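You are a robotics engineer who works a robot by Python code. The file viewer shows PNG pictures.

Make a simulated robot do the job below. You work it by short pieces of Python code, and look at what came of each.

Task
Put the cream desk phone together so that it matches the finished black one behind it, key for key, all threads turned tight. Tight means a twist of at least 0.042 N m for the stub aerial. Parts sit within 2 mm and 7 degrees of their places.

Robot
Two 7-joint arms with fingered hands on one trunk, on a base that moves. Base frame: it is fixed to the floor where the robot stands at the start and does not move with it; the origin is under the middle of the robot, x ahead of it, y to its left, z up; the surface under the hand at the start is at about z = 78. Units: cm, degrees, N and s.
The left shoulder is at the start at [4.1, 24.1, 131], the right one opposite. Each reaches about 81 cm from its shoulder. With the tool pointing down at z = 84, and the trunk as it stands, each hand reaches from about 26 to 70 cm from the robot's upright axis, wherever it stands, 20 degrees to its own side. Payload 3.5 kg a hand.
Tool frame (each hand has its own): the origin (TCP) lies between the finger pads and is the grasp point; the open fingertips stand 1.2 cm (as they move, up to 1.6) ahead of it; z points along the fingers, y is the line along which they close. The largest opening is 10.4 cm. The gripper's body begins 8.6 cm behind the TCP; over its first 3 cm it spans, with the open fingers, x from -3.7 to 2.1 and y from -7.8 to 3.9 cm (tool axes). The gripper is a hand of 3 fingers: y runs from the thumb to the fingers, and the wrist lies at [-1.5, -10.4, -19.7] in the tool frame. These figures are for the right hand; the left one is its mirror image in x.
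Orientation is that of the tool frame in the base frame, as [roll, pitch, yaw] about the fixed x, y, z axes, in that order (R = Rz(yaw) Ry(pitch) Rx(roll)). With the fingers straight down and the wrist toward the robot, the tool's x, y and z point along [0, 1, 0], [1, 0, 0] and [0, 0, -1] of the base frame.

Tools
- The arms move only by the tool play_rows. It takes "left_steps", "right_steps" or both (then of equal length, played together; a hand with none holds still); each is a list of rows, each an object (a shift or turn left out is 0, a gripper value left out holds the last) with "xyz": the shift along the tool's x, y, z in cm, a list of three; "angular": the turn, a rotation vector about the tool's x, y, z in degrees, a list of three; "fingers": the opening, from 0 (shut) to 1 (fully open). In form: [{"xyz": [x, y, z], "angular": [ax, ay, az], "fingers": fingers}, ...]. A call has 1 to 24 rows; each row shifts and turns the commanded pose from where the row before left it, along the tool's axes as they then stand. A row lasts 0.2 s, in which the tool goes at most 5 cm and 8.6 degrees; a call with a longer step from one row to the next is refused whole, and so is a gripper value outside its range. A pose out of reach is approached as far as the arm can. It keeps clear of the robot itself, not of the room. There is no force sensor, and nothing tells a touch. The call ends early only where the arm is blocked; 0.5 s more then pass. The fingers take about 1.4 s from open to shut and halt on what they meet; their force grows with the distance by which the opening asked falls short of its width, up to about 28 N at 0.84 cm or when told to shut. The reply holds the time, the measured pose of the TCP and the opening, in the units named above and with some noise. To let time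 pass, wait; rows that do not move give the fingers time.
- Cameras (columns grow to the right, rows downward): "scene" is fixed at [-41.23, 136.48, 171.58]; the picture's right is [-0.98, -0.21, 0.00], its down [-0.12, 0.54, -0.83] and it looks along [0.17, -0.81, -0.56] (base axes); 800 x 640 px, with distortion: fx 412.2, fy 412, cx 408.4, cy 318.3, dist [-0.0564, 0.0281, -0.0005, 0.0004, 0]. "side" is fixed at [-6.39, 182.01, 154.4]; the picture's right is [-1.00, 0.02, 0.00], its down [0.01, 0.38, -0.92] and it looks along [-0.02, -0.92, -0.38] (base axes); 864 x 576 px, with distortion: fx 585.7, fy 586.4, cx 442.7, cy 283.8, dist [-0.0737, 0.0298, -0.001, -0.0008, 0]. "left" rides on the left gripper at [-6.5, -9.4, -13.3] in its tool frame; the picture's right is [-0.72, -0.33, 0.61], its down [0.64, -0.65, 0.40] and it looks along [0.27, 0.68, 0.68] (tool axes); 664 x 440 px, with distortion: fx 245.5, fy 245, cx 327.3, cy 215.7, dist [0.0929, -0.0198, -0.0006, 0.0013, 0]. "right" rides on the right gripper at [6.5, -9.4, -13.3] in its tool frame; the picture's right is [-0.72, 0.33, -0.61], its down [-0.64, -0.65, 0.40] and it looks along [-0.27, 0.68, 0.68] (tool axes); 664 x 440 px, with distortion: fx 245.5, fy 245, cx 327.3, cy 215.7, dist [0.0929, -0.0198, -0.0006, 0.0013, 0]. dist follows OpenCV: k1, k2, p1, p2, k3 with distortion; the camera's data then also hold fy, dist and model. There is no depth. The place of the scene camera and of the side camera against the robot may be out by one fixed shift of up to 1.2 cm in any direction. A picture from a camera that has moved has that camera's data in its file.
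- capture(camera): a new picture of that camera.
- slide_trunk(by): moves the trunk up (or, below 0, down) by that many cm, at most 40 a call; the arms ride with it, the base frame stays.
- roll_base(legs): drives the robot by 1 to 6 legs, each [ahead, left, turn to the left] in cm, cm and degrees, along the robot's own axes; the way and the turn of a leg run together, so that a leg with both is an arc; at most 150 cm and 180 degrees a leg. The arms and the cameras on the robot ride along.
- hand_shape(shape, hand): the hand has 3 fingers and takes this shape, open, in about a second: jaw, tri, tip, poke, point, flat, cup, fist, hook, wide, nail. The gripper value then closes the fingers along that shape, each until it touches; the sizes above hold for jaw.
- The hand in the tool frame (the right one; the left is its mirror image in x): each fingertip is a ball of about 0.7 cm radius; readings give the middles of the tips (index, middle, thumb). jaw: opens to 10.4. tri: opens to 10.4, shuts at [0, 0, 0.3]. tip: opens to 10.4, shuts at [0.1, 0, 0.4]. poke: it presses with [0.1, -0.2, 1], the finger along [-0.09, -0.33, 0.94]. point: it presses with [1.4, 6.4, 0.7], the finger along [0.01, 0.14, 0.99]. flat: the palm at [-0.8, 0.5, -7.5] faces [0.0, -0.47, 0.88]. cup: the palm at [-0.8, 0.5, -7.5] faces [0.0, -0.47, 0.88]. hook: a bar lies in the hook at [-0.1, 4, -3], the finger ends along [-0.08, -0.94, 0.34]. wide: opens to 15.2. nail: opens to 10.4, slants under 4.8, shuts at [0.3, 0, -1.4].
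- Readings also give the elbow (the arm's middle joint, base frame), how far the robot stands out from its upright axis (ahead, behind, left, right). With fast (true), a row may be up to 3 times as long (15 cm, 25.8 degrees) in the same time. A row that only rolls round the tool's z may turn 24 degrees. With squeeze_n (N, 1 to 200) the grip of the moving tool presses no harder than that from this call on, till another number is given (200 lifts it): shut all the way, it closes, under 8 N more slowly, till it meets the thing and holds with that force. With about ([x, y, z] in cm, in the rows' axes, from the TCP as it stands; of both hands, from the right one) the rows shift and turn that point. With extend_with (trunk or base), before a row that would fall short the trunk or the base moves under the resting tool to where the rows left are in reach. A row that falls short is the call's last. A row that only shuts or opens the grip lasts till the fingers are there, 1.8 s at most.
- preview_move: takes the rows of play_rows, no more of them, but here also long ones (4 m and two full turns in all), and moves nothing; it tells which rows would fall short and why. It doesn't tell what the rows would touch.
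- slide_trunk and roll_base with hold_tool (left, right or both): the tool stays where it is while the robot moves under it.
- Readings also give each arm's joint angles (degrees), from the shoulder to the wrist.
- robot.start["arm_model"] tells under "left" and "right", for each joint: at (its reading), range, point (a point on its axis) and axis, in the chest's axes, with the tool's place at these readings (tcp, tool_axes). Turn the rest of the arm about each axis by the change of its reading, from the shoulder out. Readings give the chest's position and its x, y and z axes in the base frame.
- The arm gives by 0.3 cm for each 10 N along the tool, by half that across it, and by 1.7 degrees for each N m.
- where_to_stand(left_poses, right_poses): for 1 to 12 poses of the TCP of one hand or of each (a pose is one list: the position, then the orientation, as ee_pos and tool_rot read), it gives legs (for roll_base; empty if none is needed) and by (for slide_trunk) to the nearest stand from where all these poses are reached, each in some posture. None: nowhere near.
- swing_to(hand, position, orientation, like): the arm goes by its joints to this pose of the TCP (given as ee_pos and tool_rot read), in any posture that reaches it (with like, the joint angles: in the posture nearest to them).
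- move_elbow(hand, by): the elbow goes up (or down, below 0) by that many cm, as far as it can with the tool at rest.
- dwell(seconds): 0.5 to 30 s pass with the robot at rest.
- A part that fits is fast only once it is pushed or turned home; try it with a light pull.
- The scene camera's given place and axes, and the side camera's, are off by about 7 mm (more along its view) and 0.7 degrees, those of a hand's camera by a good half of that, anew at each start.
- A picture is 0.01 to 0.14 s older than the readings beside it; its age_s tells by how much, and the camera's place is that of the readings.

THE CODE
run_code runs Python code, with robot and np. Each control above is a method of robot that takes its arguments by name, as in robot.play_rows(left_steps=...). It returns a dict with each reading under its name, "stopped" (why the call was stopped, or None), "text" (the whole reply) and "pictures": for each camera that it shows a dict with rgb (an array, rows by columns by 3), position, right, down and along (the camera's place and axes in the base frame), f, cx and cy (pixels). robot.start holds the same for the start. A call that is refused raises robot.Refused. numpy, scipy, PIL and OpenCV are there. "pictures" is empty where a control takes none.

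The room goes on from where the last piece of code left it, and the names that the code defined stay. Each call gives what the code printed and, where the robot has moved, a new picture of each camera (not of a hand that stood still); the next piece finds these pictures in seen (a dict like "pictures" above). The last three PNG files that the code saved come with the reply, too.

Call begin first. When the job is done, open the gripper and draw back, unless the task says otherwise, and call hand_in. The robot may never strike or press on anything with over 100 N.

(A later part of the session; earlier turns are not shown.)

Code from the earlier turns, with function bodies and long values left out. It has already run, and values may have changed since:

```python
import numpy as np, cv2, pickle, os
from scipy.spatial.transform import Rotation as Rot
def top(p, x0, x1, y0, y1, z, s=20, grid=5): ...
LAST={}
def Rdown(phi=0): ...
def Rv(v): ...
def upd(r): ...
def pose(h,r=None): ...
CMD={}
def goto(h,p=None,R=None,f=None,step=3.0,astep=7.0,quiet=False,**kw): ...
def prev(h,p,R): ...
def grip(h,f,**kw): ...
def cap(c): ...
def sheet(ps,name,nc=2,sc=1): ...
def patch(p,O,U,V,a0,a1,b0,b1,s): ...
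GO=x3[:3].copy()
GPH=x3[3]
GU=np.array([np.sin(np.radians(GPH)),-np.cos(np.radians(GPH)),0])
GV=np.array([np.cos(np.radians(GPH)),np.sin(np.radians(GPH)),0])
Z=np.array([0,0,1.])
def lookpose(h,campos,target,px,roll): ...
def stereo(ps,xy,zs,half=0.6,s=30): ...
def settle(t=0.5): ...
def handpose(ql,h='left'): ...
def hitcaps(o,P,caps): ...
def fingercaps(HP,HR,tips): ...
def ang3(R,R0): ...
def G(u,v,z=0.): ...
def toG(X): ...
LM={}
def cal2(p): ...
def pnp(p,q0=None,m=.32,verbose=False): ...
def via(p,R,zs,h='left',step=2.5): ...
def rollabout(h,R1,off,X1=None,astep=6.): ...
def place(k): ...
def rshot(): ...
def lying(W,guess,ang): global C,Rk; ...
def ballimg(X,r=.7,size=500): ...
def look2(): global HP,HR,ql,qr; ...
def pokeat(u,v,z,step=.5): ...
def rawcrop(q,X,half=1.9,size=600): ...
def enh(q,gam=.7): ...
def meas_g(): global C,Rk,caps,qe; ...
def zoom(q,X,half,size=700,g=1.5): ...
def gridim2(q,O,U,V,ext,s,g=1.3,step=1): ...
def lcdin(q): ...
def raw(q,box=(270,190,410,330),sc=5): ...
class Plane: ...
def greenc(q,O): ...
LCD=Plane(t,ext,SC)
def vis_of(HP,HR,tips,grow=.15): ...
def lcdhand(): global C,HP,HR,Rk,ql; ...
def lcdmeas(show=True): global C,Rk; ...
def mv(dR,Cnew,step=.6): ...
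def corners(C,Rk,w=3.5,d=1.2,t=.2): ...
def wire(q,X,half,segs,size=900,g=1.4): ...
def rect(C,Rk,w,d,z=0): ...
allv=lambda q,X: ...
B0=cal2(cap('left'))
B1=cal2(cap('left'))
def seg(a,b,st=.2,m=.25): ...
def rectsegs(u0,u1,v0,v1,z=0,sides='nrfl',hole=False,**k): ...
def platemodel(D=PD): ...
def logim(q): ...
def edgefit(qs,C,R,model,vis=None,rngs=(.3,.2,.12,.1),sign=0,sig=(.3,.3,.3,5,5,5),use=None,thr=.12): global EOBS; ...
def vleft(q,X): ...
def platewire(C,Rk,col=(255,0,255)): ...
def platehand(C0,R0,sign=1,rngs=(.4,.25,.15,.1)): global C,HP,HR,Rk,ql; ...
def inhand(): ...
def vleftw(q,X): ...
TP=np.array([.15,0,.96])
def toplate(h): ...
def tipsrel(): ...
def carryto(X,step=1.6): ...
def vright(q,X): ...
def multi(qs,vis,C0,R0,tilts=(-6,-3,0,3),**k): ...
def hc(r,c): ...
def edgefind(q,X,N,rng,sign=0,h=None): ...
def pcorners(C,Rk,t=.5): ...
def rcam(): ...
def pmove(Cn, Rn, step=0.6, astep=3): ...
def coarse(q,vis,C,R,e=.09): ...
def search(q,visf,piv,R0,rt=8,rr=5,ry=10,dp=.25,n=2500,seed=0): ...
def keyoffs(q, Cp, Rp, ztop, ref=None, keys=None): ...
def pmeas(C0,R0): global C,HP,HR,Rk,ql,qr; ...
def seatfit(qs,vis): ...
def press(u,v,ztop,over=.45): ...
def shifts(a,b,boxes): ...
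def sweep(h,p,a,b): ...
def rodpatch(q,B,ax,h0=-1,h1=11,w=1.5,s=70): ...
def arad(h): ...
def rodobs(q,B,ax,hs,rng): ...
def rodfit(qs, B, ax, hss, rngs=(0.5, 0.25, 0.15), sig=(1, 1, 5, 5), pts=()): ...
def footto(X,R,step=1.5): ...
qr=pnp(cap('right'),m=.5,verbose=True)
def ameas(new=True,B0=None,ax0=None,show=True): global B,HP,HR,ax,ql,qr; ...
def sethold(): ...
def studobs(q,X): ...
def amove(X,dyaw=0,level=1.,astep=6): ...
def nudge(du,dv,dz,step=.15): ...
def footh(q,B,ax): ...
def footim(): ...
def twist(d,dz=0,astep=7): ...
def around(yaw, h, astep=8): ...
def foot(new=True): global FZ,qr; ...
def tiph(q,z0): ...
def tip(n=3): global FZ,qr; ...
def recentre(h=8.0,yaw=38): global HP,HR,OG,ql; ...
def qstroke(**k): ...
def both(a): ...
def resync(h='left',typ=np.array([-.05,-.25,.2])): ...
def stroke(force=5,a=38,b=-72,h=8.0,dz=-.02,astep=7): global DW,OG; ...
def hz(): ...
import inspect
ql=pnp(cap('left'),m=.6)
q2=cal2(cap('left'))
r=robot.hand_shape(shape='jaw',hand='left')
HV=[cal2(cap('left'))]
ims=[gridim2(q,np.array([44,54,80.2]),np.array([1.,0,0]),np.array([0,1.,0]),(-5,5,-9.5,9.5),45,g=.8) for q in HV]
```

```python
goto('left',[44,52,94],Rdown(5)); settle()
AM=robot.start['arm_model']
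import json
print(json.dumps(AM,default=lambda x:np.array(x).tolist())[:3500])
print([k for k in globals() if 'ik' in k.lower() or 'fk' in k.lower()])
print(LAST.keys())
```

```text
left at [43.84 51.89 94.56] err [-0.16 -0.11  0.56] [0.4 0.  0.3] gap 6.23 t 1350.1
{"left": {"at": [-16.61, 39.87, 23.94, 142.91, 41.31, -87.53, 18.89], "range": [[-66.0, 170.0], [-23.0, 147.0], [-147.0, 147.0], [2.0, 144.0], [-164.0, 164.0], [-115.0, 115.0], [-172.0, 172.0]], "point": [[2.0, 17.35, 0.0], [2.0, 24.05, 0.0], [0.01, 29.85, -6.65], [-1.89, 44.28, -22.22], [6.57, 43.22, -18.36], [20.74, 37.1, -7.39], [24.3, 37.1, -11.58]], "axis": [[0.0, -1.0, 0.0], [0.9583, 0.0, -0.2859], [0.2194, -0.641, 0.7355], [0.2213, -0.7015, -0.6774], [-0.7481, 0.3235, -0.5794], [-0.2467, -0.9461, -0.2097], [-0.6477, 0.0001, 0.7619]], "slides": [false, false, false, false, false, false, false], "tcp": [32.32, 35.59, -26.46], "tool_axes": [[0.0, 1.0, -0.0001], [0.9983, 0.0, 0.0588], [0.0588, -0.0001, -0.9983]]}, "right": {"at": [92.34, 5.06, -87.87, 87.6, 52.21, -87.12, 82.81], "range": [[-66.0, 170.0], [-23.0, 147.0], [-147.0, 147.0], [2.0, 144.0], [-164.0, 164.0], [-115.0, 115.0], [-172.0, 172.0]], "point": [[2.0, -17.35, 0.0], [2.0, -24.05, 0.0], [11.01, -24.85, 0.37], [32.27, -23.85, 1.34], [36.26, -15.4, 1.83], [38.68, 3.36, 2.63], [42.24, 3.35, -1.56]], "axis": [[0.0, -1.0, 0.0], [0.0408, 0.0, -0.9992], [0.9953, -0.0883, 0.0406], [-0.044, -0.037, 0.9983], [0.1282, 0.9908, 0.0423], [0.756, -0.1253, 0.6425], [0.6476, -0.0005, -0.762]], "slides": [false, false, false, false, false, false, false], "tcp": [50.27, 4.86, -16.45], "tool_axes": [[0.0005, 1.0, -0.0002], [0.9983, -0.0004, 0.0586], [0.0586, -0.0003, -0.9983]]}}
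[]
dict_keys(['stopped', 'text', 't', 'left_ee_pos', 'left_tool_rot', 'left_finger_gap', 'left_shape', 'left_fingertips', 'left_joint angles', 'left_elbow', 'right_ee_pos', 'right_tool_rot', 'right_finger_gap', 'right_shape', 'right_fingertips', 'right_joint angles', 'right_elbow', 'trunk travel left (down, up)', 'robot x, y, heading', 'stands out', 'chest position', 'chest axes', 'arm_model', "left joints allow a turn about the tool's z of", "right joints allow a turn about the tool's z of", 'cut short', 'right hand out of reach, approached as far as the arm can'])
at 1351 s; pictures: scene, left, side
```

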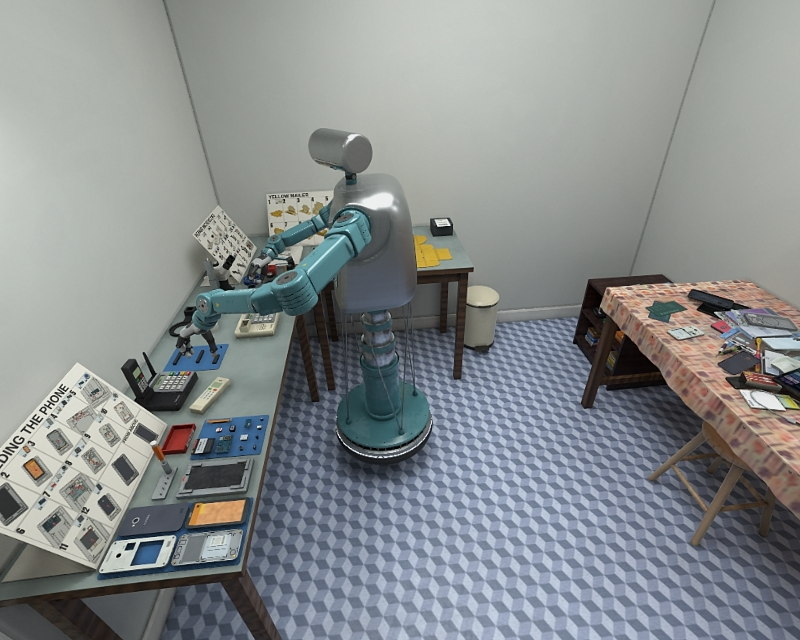

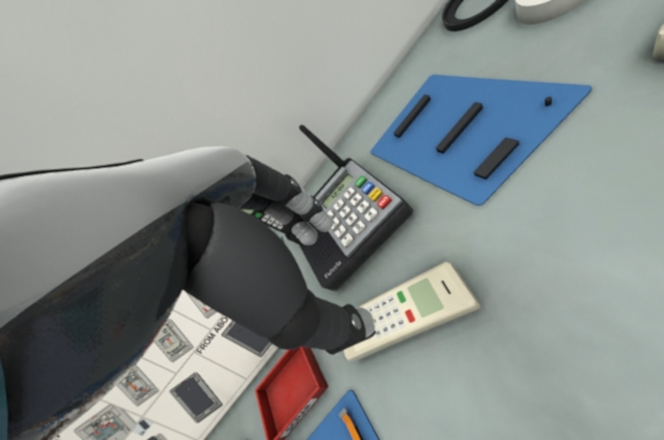

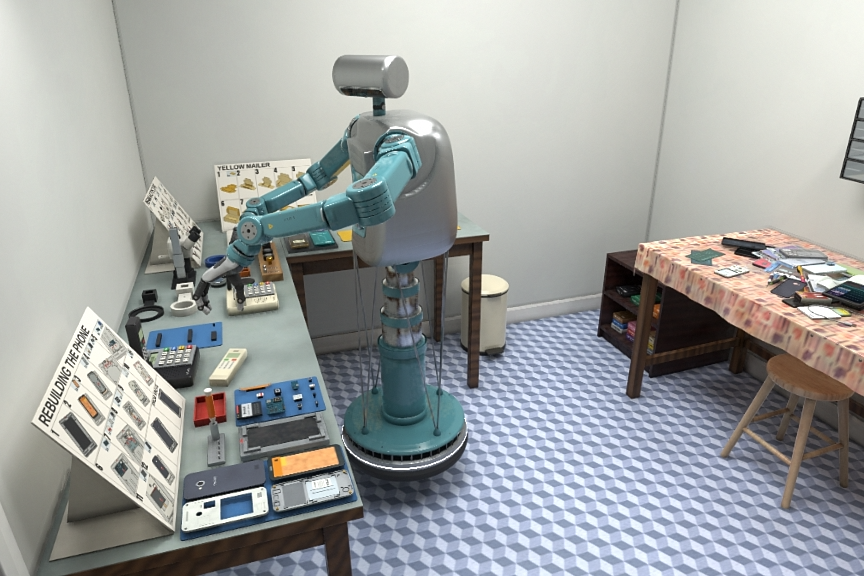

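```python
from scipy.optimize import least_squares
def afk(h,qj,chest=None):
    m=AM[h]; R=np.eye(3); t=np.zeros(3); pts=[]
    for i in range(7):
        pts.append(R@np.array(m['point'][i])+t)
        Ri=Rot.from_rotvec(np.radians(qj[i]-m['at'][i])*np.array(m['axis'][i])/np.linalg.norm(m['axis'][i])).as_matrix(); p=np.array(m['point'][i])
        t=R@(p-Ri@p)+t; R=R@Ri
    P=R@np.array(m['tcp'])+t; RT=R@np.array(m['tool_axes']).T
    cp,cR=chest if chest else (np.array(LAST['chest position']),np.array(LAST['chest axes']).T)
    return cp+cR@P,cR@RT,np.array(pts)@cR.T+cp
for h in ('left','right'):
    P,R,pts=afk(h,LAST[h+'_joint angles']); print(h,P,pose(h)[0],ang3(R,pose(h)[1]),pts[3],LAST[h+'_elbow'])
def aik(h,P,R,q0=None,chest=None,n=6):
    rg=np.array(AM[h]['range']); mid=rg.mean(1); hw=(rg[:,1]-rg[:,0])/2
    def f(q):
        p,r,_=afk(h,q,chest); return np.r_[p-P,np.degrees(Rot.from_matrix(r@R.T).as_rotvec())*.5,.3*((q-mid)/hw)**3]
    rs=np.random.RandomState(0); out=[]
    for i in range(n):
        x0=np.clip(q0 if (q0 is not None and i==0) else mid+hw*rs.uniform(-.7,.7,7),rg[:,0]+1,rg[:,1]-1)
        s=least_squares(f,x0,bounds=(rg[:,0],rg[:,1]),max_nfev=60); out.append((s.cost,s.x,np.linalg.norm(s.fun[:6])))
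    return out
HPH=-2.5
Hw=-np.array([np.cos(np.radians(HPH)),np.sin(np.radians(HPH)),0]); Ha=np.cross(Z,Hw)
RH0=np.c_[Hw,Ha,Z]; RH1=np.c_[GU,Z,-GV]; HC0=np.array([44.06,54.45,79.07]); HC1=G(-7.83,6.03,7.5)
print(Ha,np.linalg.det(RH0),np.linalg.det(RH1))
def RinH(th,s=-1):
    z=np.array([0,-np.sin(np.radians(th)),-np.cos(np.radians(th))]); y=np.array([s,0,0.]); return np.c_[np.cross(y,z),y,z]
for th in (0,15,30,45,60):
    o=aik('left',HC0+Ha*1.5,RH0@RinH(th),np.array(LAST['left_joint angles']),n=1)[0]; print('L pick',th,o[1].round(0),round(o[2],2))
    for h in ('left','right'):
        o=sorted(aik(h,HC1+Z*1.5,RH1@RinH(th),np.array(LAST[h+'_joint angles']),n=4),key=lambda a:a[0])[0]; print('  ',h,'place',th,o[1].round(0),round(o[2],2),afk(h,o[1])[2][3].round(0))
```

```text
left [43.783 51.698 94.361] [43.78 51.77 94.33] [ 0.128 -0.059  0.005] [  6.351  54.299 121.354] [6.13, 54.19, 121.52]
right [57.029 -1.582 88.484] [57.17 -1.52 88.55] [ 0.095  0.082 -0.086] [ 33.091 -37.113 107.574] [32.97, -37.0, 107.93]
[-0.044 -0.999  0.   ] 1.0 0.9999999999999999
L pick 0 [ 39.  46. -47.  65.  70. -37. -18.] 0.0
   left place 0 [ 24. -14. -54.  52.  98.  91.  16.] 0.01 [14. 19. 99.]
   right place 0 [ 31.  16. -73.  84. -81. -29.  23.] 0.0 [ 30. -22.  99.]
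L pick 15 [ 40.  49. -56.  76.  37. -36.  11.] 0.0
   left place 15 [ 21. -12. -51.  67. 107.  90.  -6.] 0.0 [12. 20. 98.]
   right place 15 [ 31.  17. -67.  93. -35. -27. -12.] 0.0 [ 30. -23. 100.]
L pick 30 [ 33.  44. -51.  81.   9. -44.  21.] 0.0
   left place 30 [ 21. -13. -47.  75. 116.  93. -24.] 0.0 [13. 19. 99.]
   right place 30 [  12.   -6.  -29.   97. -164.   41.   90.] 0.02 [ 19. -15.  96.]
L pick 45 [ 32.  40. -54.  81. -13. -52.  28.] 0.0
   left place 45 [ 25. -16. -42.  77. 125.  99. -40.] 0.01 [ 15.  18. 100.]
   right place 45 [ 47.  18. -69.  96.  22. -44. -31.] 0.0 [ 36. -21. 104.]
L pick 60 [ 31.  35. -59.  75. -31. -59.  32.] 0.01
   left place 60 [  34.  -17.  -41.   73.  -41. -109.  131.] 0.01 [ 19.  19. 102.]
   right place 60 [ 56.  17. -71.  89.  46. -48. -34.] 0.0 [ 39. -20. 108.]
at 1351 s; pictures: none, as the robot has not moved
```

```python
ims=[gridim2(q,np.array([60,53,82.05]),np.array([1.,0,0]),np.array([0,1.,0]),(-9,9,-9,12),35,g=1.3) for q in (B0,B1,HV[3])]
sheet(ims,'hr.png',3)
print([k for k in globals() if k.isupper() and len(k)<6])
print(type(LM) if 'LM' in globals() else None)
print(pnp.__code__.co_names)
```

```text
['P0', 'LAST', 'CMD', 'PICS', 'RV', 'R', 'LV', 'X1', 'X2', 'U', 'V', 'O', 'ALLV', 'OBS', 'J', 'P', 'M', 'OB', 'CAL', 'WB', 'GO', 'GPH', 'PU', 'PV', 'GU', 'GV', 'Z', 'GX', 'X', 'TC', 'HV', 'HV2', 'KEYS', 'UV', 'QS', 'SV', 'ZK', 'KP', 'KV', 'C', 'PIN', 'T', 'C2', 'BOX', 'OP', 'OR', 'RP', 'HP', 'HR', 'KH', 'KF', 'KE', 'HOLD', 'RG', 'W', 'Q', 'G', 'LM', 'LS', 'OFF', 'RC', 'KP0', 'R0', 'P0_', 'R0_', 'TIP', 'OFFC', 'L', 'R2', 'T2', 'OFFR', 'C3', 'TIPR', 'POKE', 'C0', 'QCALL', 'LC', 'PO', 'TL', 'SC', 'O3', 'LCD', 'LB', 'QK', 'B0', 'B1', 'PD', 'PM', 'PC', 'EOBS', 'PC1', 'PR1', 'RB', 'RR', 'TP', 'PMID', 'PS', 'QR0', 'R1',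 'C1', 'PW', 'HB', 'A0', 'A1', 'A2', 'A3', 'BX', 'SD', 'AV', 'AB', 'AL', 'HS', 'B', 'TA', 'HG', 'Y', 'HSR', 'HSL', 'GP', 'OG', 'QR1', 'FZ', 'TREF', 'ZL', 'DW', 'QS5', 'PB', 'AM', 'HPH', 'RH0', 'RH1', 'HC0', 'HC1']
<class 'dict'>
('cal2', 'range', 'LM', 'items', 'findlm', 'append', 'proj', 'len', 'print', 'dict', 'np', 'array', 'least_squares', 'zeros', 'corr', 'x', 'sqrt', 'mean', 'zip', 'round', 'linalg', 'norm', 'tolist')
at 1351 s; pictures: hr.png
```

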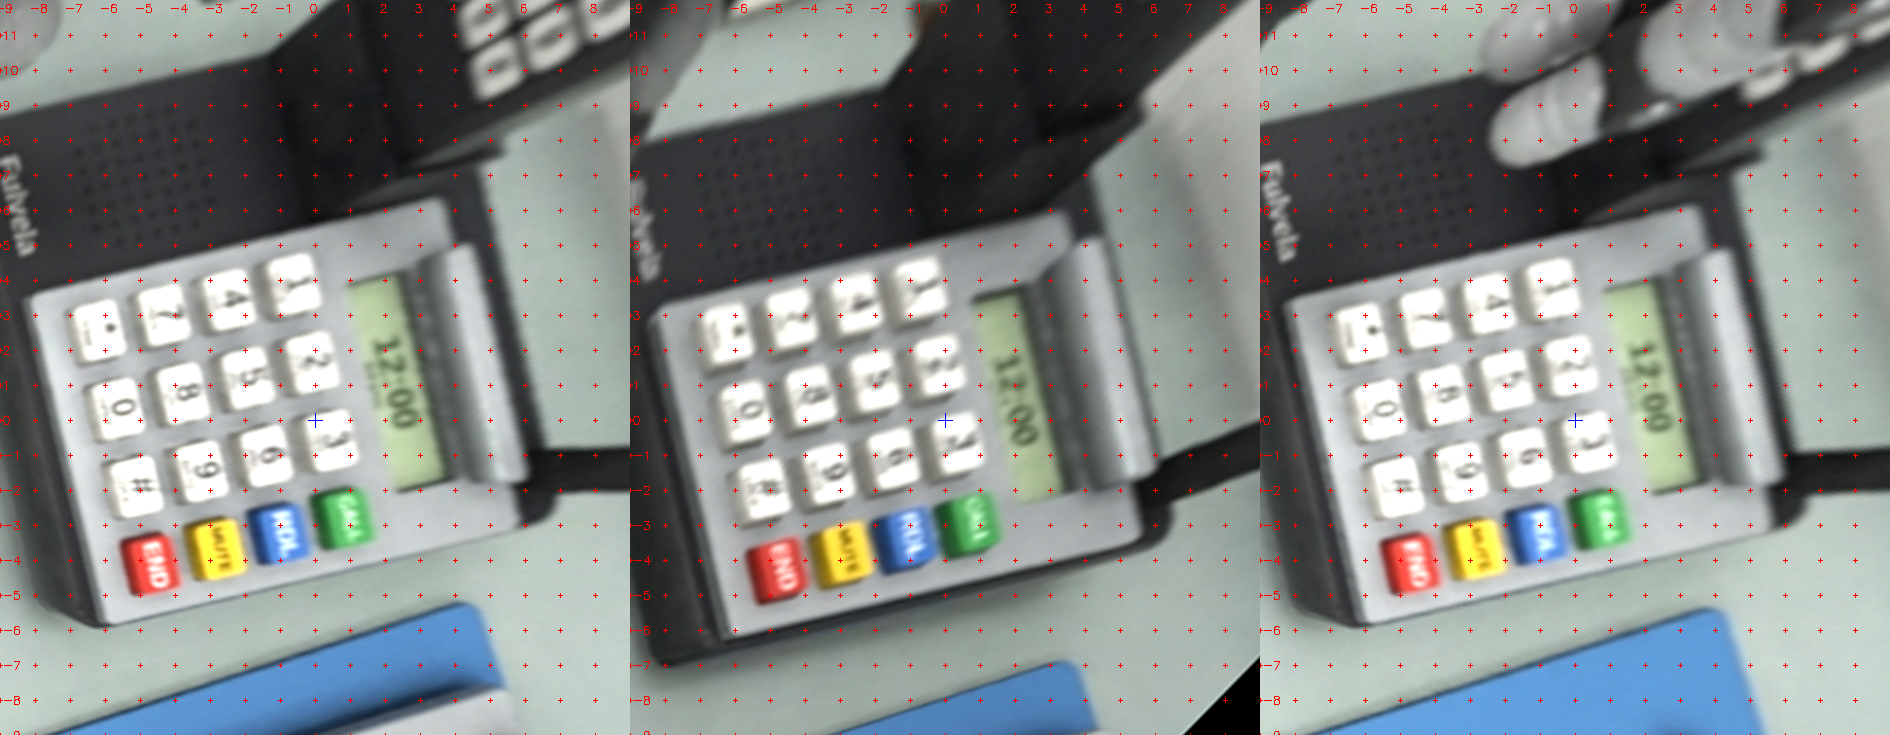

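```python
print({k:toG(v[0] if isinstance(v,(tuple,list)) else v['X'] if isinstance(v,dict) else v).round(2).tolist() for k,v in list(LM.items())[:30]})
def b2c(q):
    Rb=Rv((GPH-13.5)*Z); o=np.array([57.29,52.86,81.051]); d=dict(q)
    d['position']=GO+Rb@(q['position']-o)
    for k in ('right','down','along'): d[k]=Rb@q[k]
    return d
BQ=[]
for q in (B0,B1,HV[1],HV[3]):
    d=b2c(q)
    try:
        e=pnp(d,q0=d,m=.5); print(e['nlm'],(e['position']-d['position']).round(2)); BQ.append(e)
    except Exception as ex: print('err',ex); BQ.append(d)
ims=[gridim2(q,G(-7.83,4.9,0),GU,Z,(-5,5,-1,17),45,g=1.8) for q in BQ]
sheet(ims,'hr.png',4)
```

```text
Traceback (most recent call last):
  File "code192", line 1, in <module>
    print({k:toG(v[0] if isinstance(v,(tuple,list)) else v['X'] if isinstance(v,dict) else v).round(2).tolist() for k,v in list(LM.items())[:30]})
                                                         ~^^^^^
KeyError: 'X'
at 1351 s; pictures: none, as the robot has not moved
```

```python
print(list(LM.keys()), list(next(iter(LM.values())).keys()))
def b2c(q):
    Rb=Rv((GPH-13.5)*Z); o=np.array([57.29,52.86,81.051]); d=dict(q)
    d['position']=GO+Rb@(q['position']-o)
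    for k in ('right','down','along'): d[k]=Rb@q[k]
    return d
BQ=[]
for q in (B0,B1,HV[1],HV[3]):
    d=b2c(q)
    try:
        e=pnp(d,q0=d,m=.5); print(e['nlm'],(e['position']-d['position']).round(2)); BQ.append(e)
    except Exception as ex: print('err',ex); BQ.append(d)
ims=[gridim2(q,G(-7.83,4.9,0),GU,Z,(-5,5,-1,17),45,g=1.8) for q in BQ]
sheet(ims,'hr.png',4)
```

```text
['F', 'lv', 'la', 'd1', 'd2', 'd3', 'd4', 'd5', 'c1', 'c2', 'k*', 'k5', 'k7', 'k1', 'k2', 'k4', 'k8', 'k0', 'k6', 'k9', 'k#', 'k3', 'kEND', 'kRDL', 'kMUTE', 'kCALL'] ['O', 'hu', 'hv', 'T', 'thr', 'w']
17 [-0.19 -0.1   0.08]
16 [-0.19 -0.15  0.11]
15 [-0.45 -0.17  0.28]
16 [-0.44 -0.19  0.37]
at 1351 s; pictures: hr.png
```

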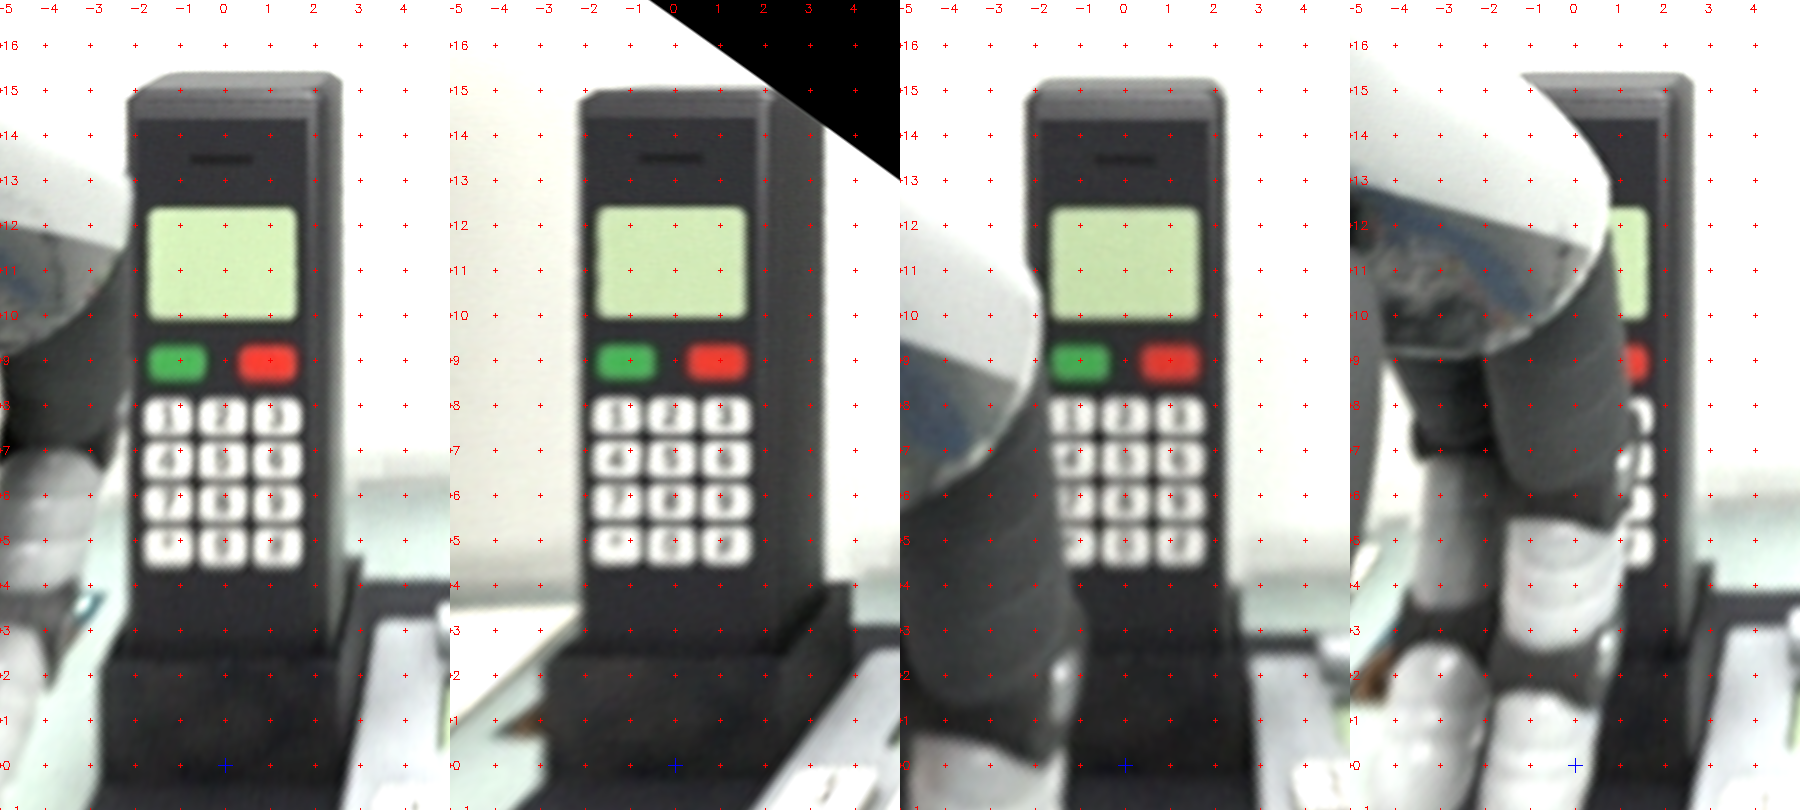

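```python
HPH=-2.4
Hw=-np.array([np.cos(np.radians(HPH)),np.sin(np.radians(HPH)),0]); Ha=np.cross(Z,Hw)
RH0=np.c_[Hw,Ha,Z]; HC0=np.array([44.03,54.43,79.08]); HC1=G(-7.86,6.03,7.5)
cp=np.array(LAST['chest position']); cR=np.array(LAST['chest axes']).T
for sh in (30,38,45):
    ch=(cp-sh*GU,cR)
    o=aik('right',HC0+Ha*1.5,RH0@RinH(20),np.array([35,10,-60,70,60,-40,0.]),ch,n=3); o=sorted(o,key=lambda a:a[0])[0]; print(sh,'pick',o[1].round(0),round(o[2],2),afk('right',o[1],ch)[2][3].round(0))
    o2=aik('right',HC1+Z*1.5,RH1@RinH(20),o[1],ch,n=1)[0]; print('   place',o2[1].round(0),round(o2[2],2),afk('right',o2[1],ch)[2][[3,5]].round(0))
    for roll in (-20,0,20):
        P,R=lookpose('left',G(-32,4,11),G(-7.8,6,4),(470,230),roll)
        o3=aik('left',P,R,np.array(LAST['left_joint angles']),ch,n=1)[0]; print('   obs',roll,toG(P).round(1),o3[1].round(0),round(o3[2],2),afk('left',o3[1],ch)[2][[3,5]].round(0).tolist())
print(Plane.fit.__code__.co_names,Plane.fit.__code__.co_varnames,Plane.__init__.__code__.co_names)
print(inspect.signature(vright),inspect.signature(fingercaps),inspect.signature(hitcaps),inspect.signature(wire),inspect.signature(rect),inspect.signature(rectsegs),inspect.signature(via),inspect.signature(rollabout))
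```

```text
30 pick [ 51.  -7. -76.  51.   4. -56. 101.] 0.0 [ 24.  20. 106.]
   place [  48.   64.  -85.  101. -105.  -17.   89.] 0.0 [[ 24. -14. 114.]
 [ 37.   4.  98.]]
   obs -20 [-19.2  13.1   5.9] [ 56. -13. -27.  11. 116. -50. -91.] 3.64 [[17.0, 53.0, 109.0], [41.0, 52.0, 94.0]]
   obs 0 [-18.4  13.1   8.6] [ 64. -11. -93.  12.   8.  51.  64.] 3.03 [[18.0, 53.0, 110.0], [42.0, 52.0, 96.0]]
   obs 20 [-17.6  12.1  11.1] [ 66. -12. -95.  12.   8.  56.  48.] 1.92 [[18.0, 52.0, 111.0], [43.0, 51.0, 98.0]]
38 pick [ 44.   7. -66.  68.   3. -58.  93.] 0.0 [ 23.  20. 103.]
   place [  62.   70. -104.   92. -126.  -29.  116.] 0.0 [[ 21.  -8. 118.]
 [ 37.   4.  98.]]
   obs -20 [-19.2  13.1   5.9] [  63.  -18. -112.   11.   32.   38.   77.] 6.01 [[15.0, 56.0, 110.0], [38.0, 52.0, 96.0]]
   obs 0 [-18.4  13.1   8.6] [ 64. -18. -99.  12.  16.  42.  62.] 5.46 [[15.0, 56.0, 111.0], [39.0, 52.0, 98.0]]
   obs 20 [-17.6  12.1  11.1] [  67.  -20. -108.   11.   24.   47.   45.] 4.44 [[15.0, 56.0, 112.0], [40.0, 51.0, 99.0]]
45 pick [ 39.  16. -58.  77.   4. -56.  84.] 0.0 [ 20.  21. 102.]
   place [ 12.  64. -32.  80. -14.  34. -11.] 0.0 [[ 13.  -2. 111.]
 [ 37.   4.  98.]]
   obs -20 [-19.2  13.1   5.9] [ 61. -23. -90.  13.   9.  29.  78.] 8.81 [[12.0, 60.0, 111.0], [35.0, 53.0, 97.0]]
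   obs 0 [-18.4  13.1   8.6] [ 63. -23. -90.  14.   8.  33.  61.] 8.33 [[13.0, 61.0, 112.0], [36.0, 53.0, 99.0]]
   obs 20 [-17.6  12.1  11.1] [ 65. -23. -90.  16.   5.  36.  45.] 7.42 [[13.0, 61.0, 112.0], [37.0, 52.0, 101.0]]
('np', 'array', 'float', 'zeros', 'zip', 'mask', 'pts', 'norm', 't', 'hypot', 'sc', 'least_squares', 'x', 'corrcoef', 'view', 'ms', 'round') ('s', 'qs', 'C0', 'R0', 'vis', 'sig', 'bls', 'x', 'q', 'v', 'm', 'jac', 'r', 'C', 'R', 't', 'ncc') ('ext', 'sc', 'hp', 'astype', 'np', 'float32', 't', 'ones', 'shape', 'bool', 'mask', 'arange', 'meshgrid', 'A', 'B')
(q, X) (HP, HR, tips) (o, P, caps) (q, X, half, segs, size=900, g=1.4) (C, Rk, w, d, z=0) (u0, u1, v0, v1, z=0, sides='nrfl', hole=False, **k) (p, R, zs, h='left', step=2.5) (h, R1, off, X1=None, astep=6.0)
at 1351 s; pictures: none, as the robot has not moved
```

```python
goto('left',[30,36,106],Rdown(10)); 
goto('right',CMD['right'][0]+[-2,-3,13]); 
print(prev('right',[40,-10,104],Rdown(30))[:200])
goto('right',[40,-10,104],Rdown(30)); settle()
r=robot.hand_shape(shape='jaw',hand='right'); upd(r); settle()
for f in (1.,.75,.6,.43):
    grip('right',f,squeeze_n=20); settle(); print(f,LAST['right_finger_gap'],LAST['right_fingertips'])
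grip('right',.72); settle()
print(LAST['text'])
```

```text
left at [ 31.42  37.31 105.  ] err [ 1.42  1.31 -1.  ] [ 0.3 -0.  -0.4] gap 6.23 t 1352.8
right at [ 55.03  -4.56 101.47] err [ 0.16 -0.3  -0.05] [-0.2 -0.3 -0.2] gap 1.68 t 1354.2
right hand would fall short: row 6, 7, 8 (row 6: joint 4 at its end (1 is at the shoulder); short by 2.1 cm and 8.0 degrees; the last pose is in reach with the trunk moved by 15.0 cm; with extend_with
right at [ 45.83  -8.09 102.99] err [ 5.83  1.91 -1.01] [10.  -9.6 19.2] gap 1.68 t 1356.0
1.0 9.72 [[0.71, 5.95, 0.32], [-1.1, 5.86, 0.45], [0.04, -6.02, 0.22]]
0.75 7.78 [[0.59, 4.57, 0.39], [-1.1, 4.58, 0.37], [0.03, -4.66, 0.29]]
0.6 6.19 [[0.54, 3.84, 0.4], [-1.01, 3.91, 0.39], [0.01, -3.94, 0.25]]
0.43 4.44 [[0.64, 3.09, 0.46], [-1.05, 2.97, 0.42], [-0.04, -2.96, 0.33]]
t: 1365.3
left_ee_pos: [31.4, 37.31, 105.01]
left_tool_rot: [180.0, -0.3, 99.6]
left_finger_gap: 6.23
left_shape: jaw
left_fingertips: [[-0.49, 3.79, 0.39], [1.04, 3.94, 0.48], [-0.02, -3.86, 0.24]]
left_joint angles: [82.5, 80.3, -79.3, 143.8, 55.6, -71.0, 60.8]
left_elbow: [-0.29, 55.24, 124.62]
right_ee_pos: [45.85, -8.06, 103.01]
right_tool_rot: [166.4, -1.6, 139.6]
right_finger_gap: 7.49
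right_shape: jaw
right_fingertips: [[0.62, 4.43, 0.43], [-1.11, 4.39, 0.4], [0.07, -4.65, 0.36]]
right_joint angles: [55.0, 81.1, -64.1, 143.7, 44.0, -43.9, 44.4]
right_elbow: [29.78, -47.48, 121.96]
trunk travel left (down, up): [-35.4, 40.1]
robot x, y, heading: [2.85, 0.49, 17.4]
stands out: [45.3, 24.0, 59.6, 59.9]
chest position: [5.89, 1.29, 125.93]
chest axes: [[0.9518, 0.2938, -0.0885], [-0.295, 0.9555, 0.0], [0.0846, 0.0261, 0.9961]]
at 1365 s; pictures: scene, right, left, side
```

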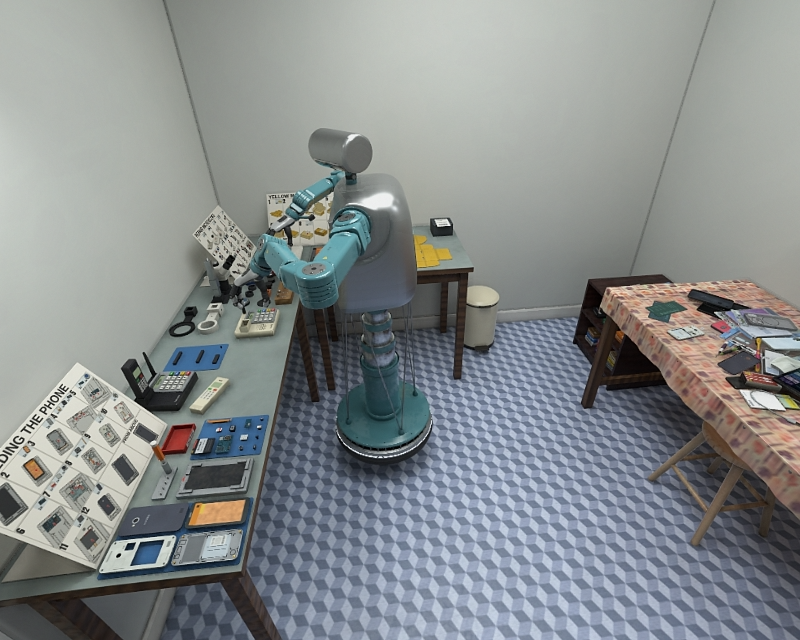

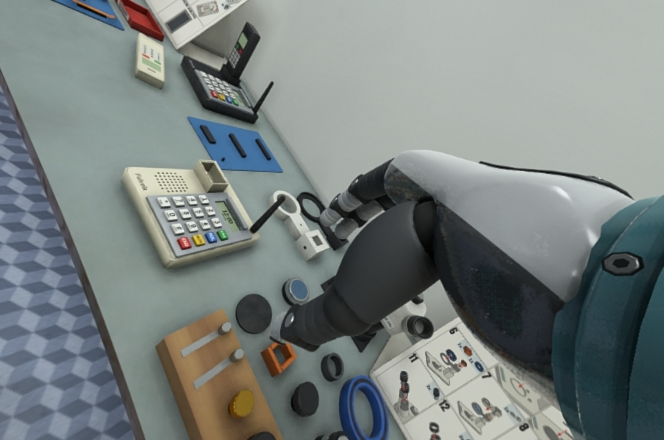

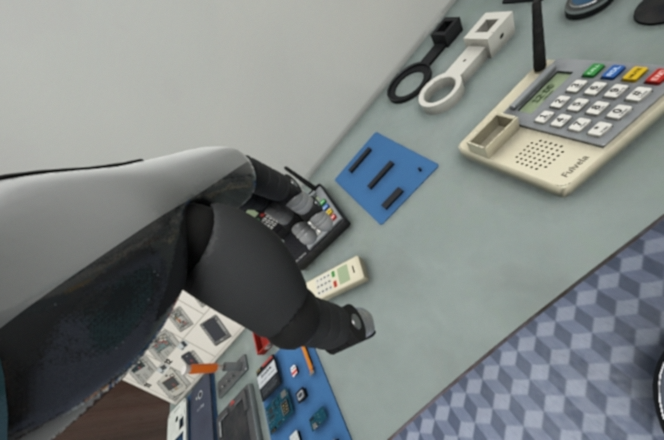

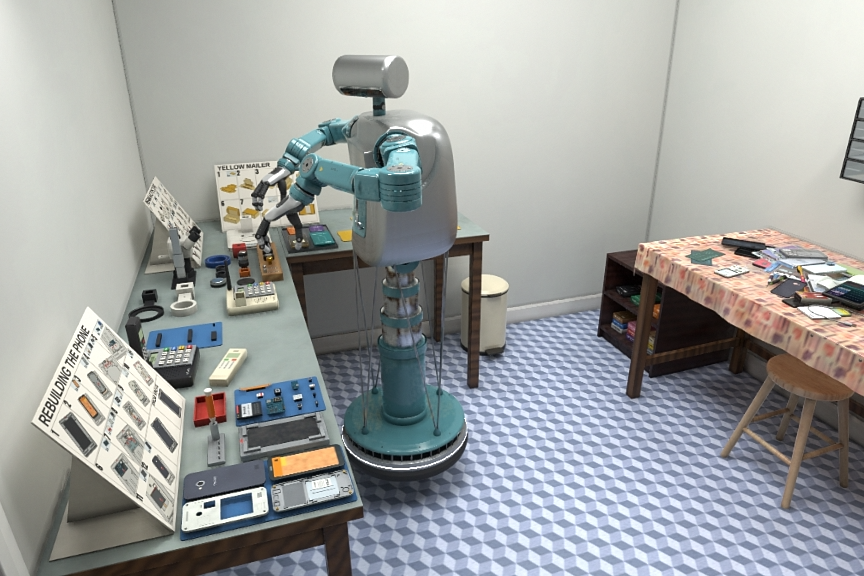

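```python
def setcmd(h,n=4):
    ps=[]
    for i in range(n): cap(h); settle(); ps.append(pose(h))
    CMD[h]=(np.mean([p[0] for p in ps],0),Rot.from_matrix([p[1] for p in ps]).mean().as_matrix())
r=robot.roll_base(legs=[[0,38,0]]); upd(r); settle()
print(r['stopped'],LAST['robot x, y, heading'])
for h in ('left','right'): setcmd(h,3); print(CMD[h][0])
RP_=RH0@RinH(20); GPH_=np.array([0,1.3,0.12])   # grip point in the handset frame
TIPZ=np.array([0,0,.38])
def pickpose(up=0,C=None): return (HC0 if C is None else C)+RH0@GPH_-RP_@TIPZ+[0,0,up]
print(prev('right',pickpose(12),RP_)[:400])
```

```text
None [-8.13, 36.71, 17.4]
[ 20.19   73.693 105.14 ]
[ 34.7   28.3  103.01]
every row is in reach
right fingertips at the last pose, as now bent (base frame): [[48.3, 53.4, 91.4], [48.3, 51.8, 90.8], [39.3, 53.2, 91.3]]
at 1371 s; pictures: scene, right, left, side
```

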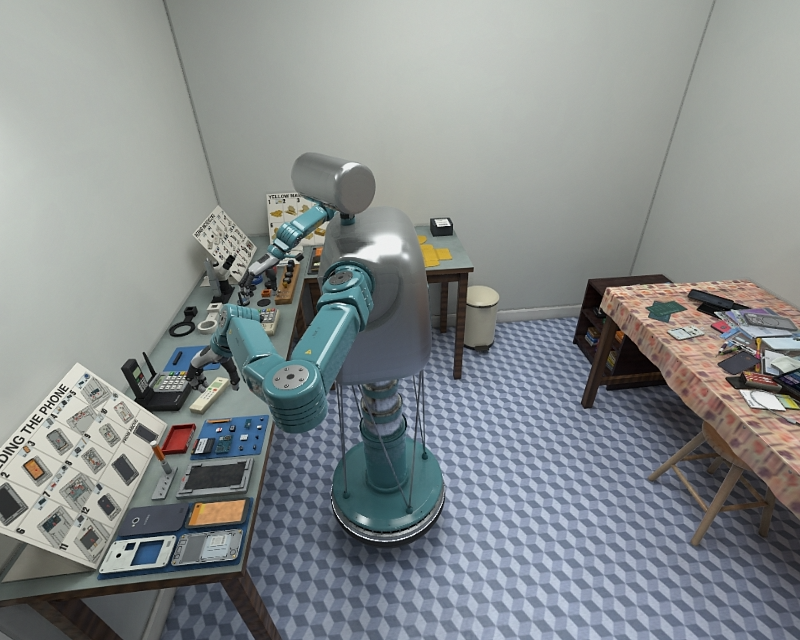

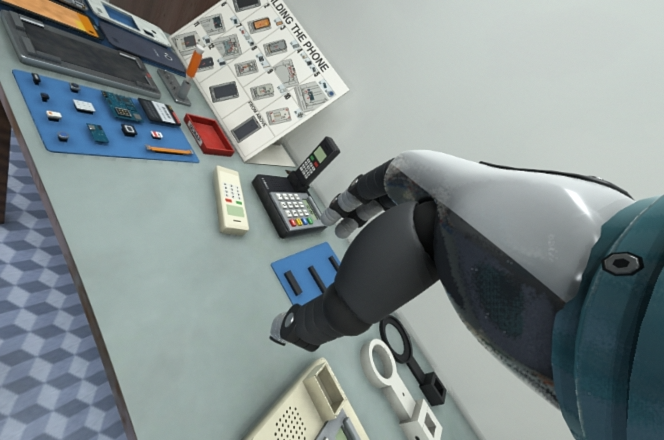

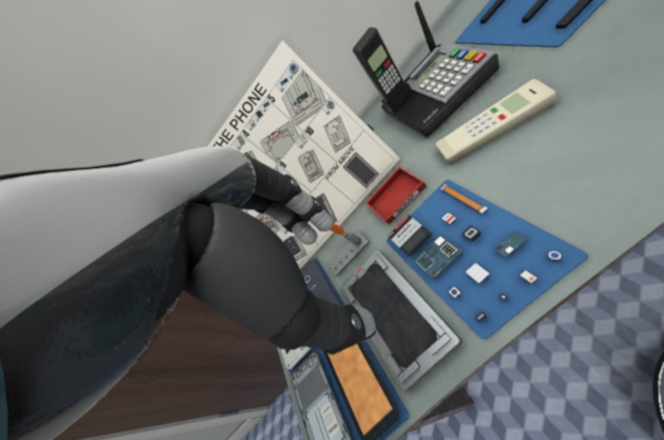

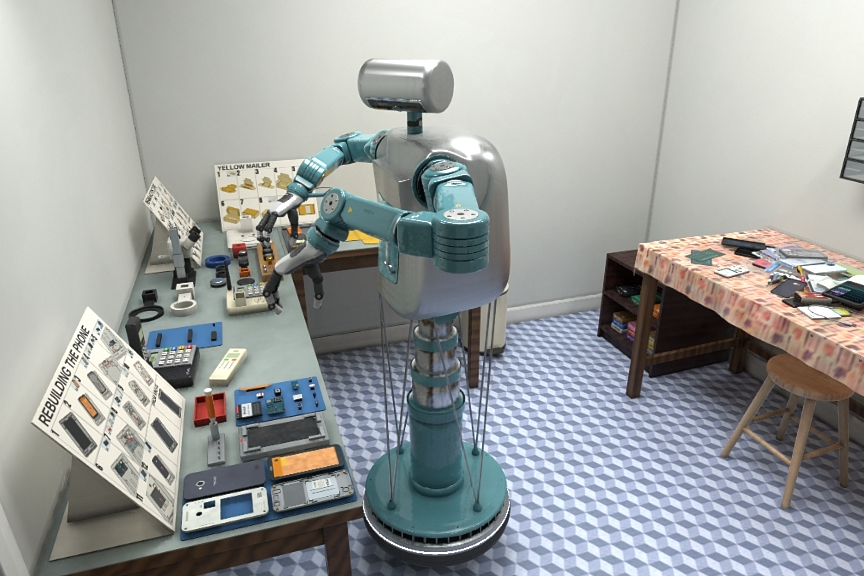

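```python
goto('right',pickpose(12),RP_,f=.66); goto('right',pickpose(5),RP_); settle()
print(LAST['right_joint angles'])
HEXT=(-1.9,1.9,-3.6,6.6); HSC=30
FC0=HC0+Z*1.12
tm=patch(HV[3],FC0,Hw,Ha,*HEXT,HSC)[0]
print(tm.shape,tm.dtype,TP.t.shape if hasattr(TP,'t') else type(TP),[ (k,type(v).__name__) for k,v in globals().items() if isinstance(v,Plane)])
qr=cal2(cap('right'))
sheet([gridim2(HV[3],FC0,Hw,Ha,(-4,4,-9,9),45,g=.9),gridim2(qr,FC0,Hw,Ha,(-4,4,-9,9),45,g=.9)],'hr.png',2)
```

```text
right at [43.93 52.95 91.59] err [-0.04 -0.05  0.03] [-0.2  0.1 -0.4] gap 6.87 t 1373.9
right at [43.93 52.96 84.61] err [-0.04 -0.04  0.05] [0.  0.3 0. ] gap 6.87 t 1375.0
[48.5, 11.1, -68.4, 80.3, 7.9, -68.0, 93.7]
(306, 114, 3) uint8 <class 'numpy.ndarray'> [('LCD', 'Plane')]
at 1376 s; pictures: scene, right, side, hr.png
```

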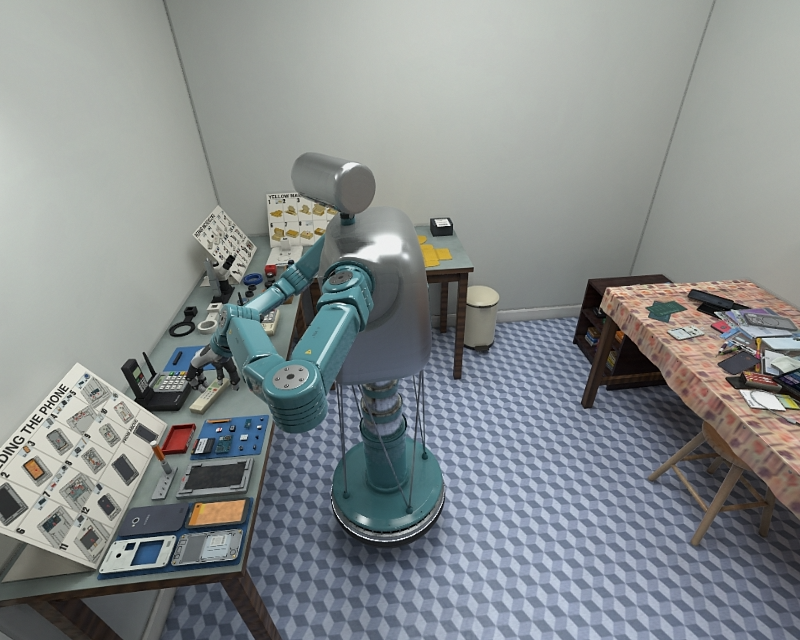

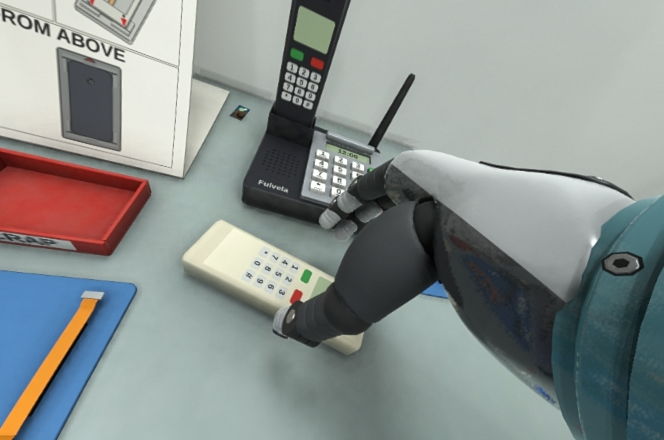

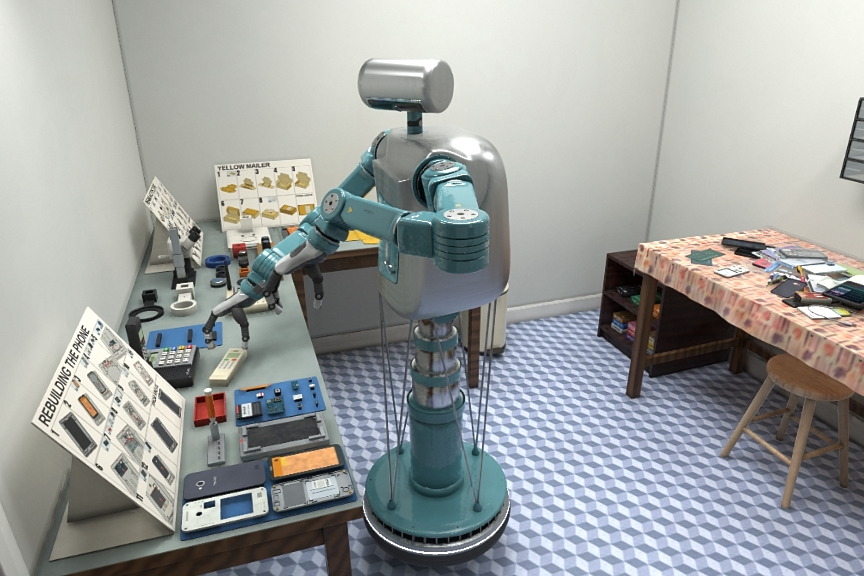

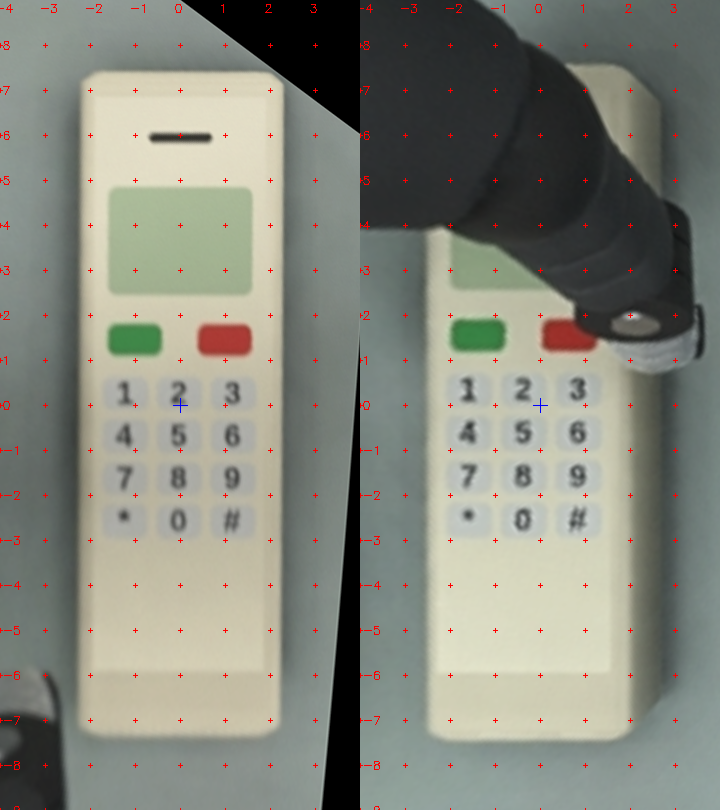

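```python
qt=dict(HV[3]); qt['position']=qt['position']+[0,0,.37]
big=patch(qt,FC0,Hw,Ha,-3,3,-8,8,60)[0].astype(float)
def cen(im,mask,ext=(-3,3,-8,8),s=60):
    ys,xs=np.nonzero(mask); return np.array([xs.mean()/s+ext[0],ext[3]-ys.mean()/s])
red=(big[...,0]>big[...,1]*1.7); grn=(big[...,1]>big[...,0]*1.45)
cr,cg=cen(big,red),cen(big,grn); print(cr,cg)
FT=FC0+Hw*(cr[0]+cg[0])/2+Ha*((cr[1]+cg[1])/2-1.45)
tm=patch(qt,FT,Hw,Ha,*HEXT,HSC)[0]
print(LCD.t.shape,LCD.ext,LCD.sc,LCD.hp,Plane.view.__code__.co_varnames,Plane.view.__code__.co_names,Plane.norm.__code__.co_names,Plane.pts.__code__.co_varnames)
HS_=Plane(tm if LCD.t.ndim==3 else tm.mean(2),HEXT,HSC,hp=.4)
def capsvis(h,q):
    hp,hr=handpose(q,h); caps=fingercaps(hp,hr,np.array(LAST[h+'_fingertips'])); o=q['position']
    return caps
qr0=qr
goto('right',pickpose(2.6),RP_); settle(); qr=cal2(cap('right'))
sheet([gridim2(qt,FT,Hw,Ha,(-4,4,-9,9),45,g=.9),gridim2(qr,FC0,Hw,Ha,(-4,4,-9,9),45,g=.9)],'hr.png',2)
```

```text
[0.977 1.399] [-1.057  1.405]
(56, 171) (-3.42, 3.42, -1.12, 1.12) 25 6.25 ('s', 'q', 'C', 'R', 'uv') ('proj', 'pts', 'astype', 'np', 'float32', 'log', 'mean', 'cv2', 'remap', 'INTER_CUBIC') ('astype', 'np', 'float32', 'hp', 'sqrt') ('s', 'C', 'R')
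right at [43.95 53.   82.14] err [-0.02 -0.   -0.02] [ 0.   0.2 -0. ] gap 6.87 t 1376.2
at 1377 s; pictures: scene, right, side, hr.png
```

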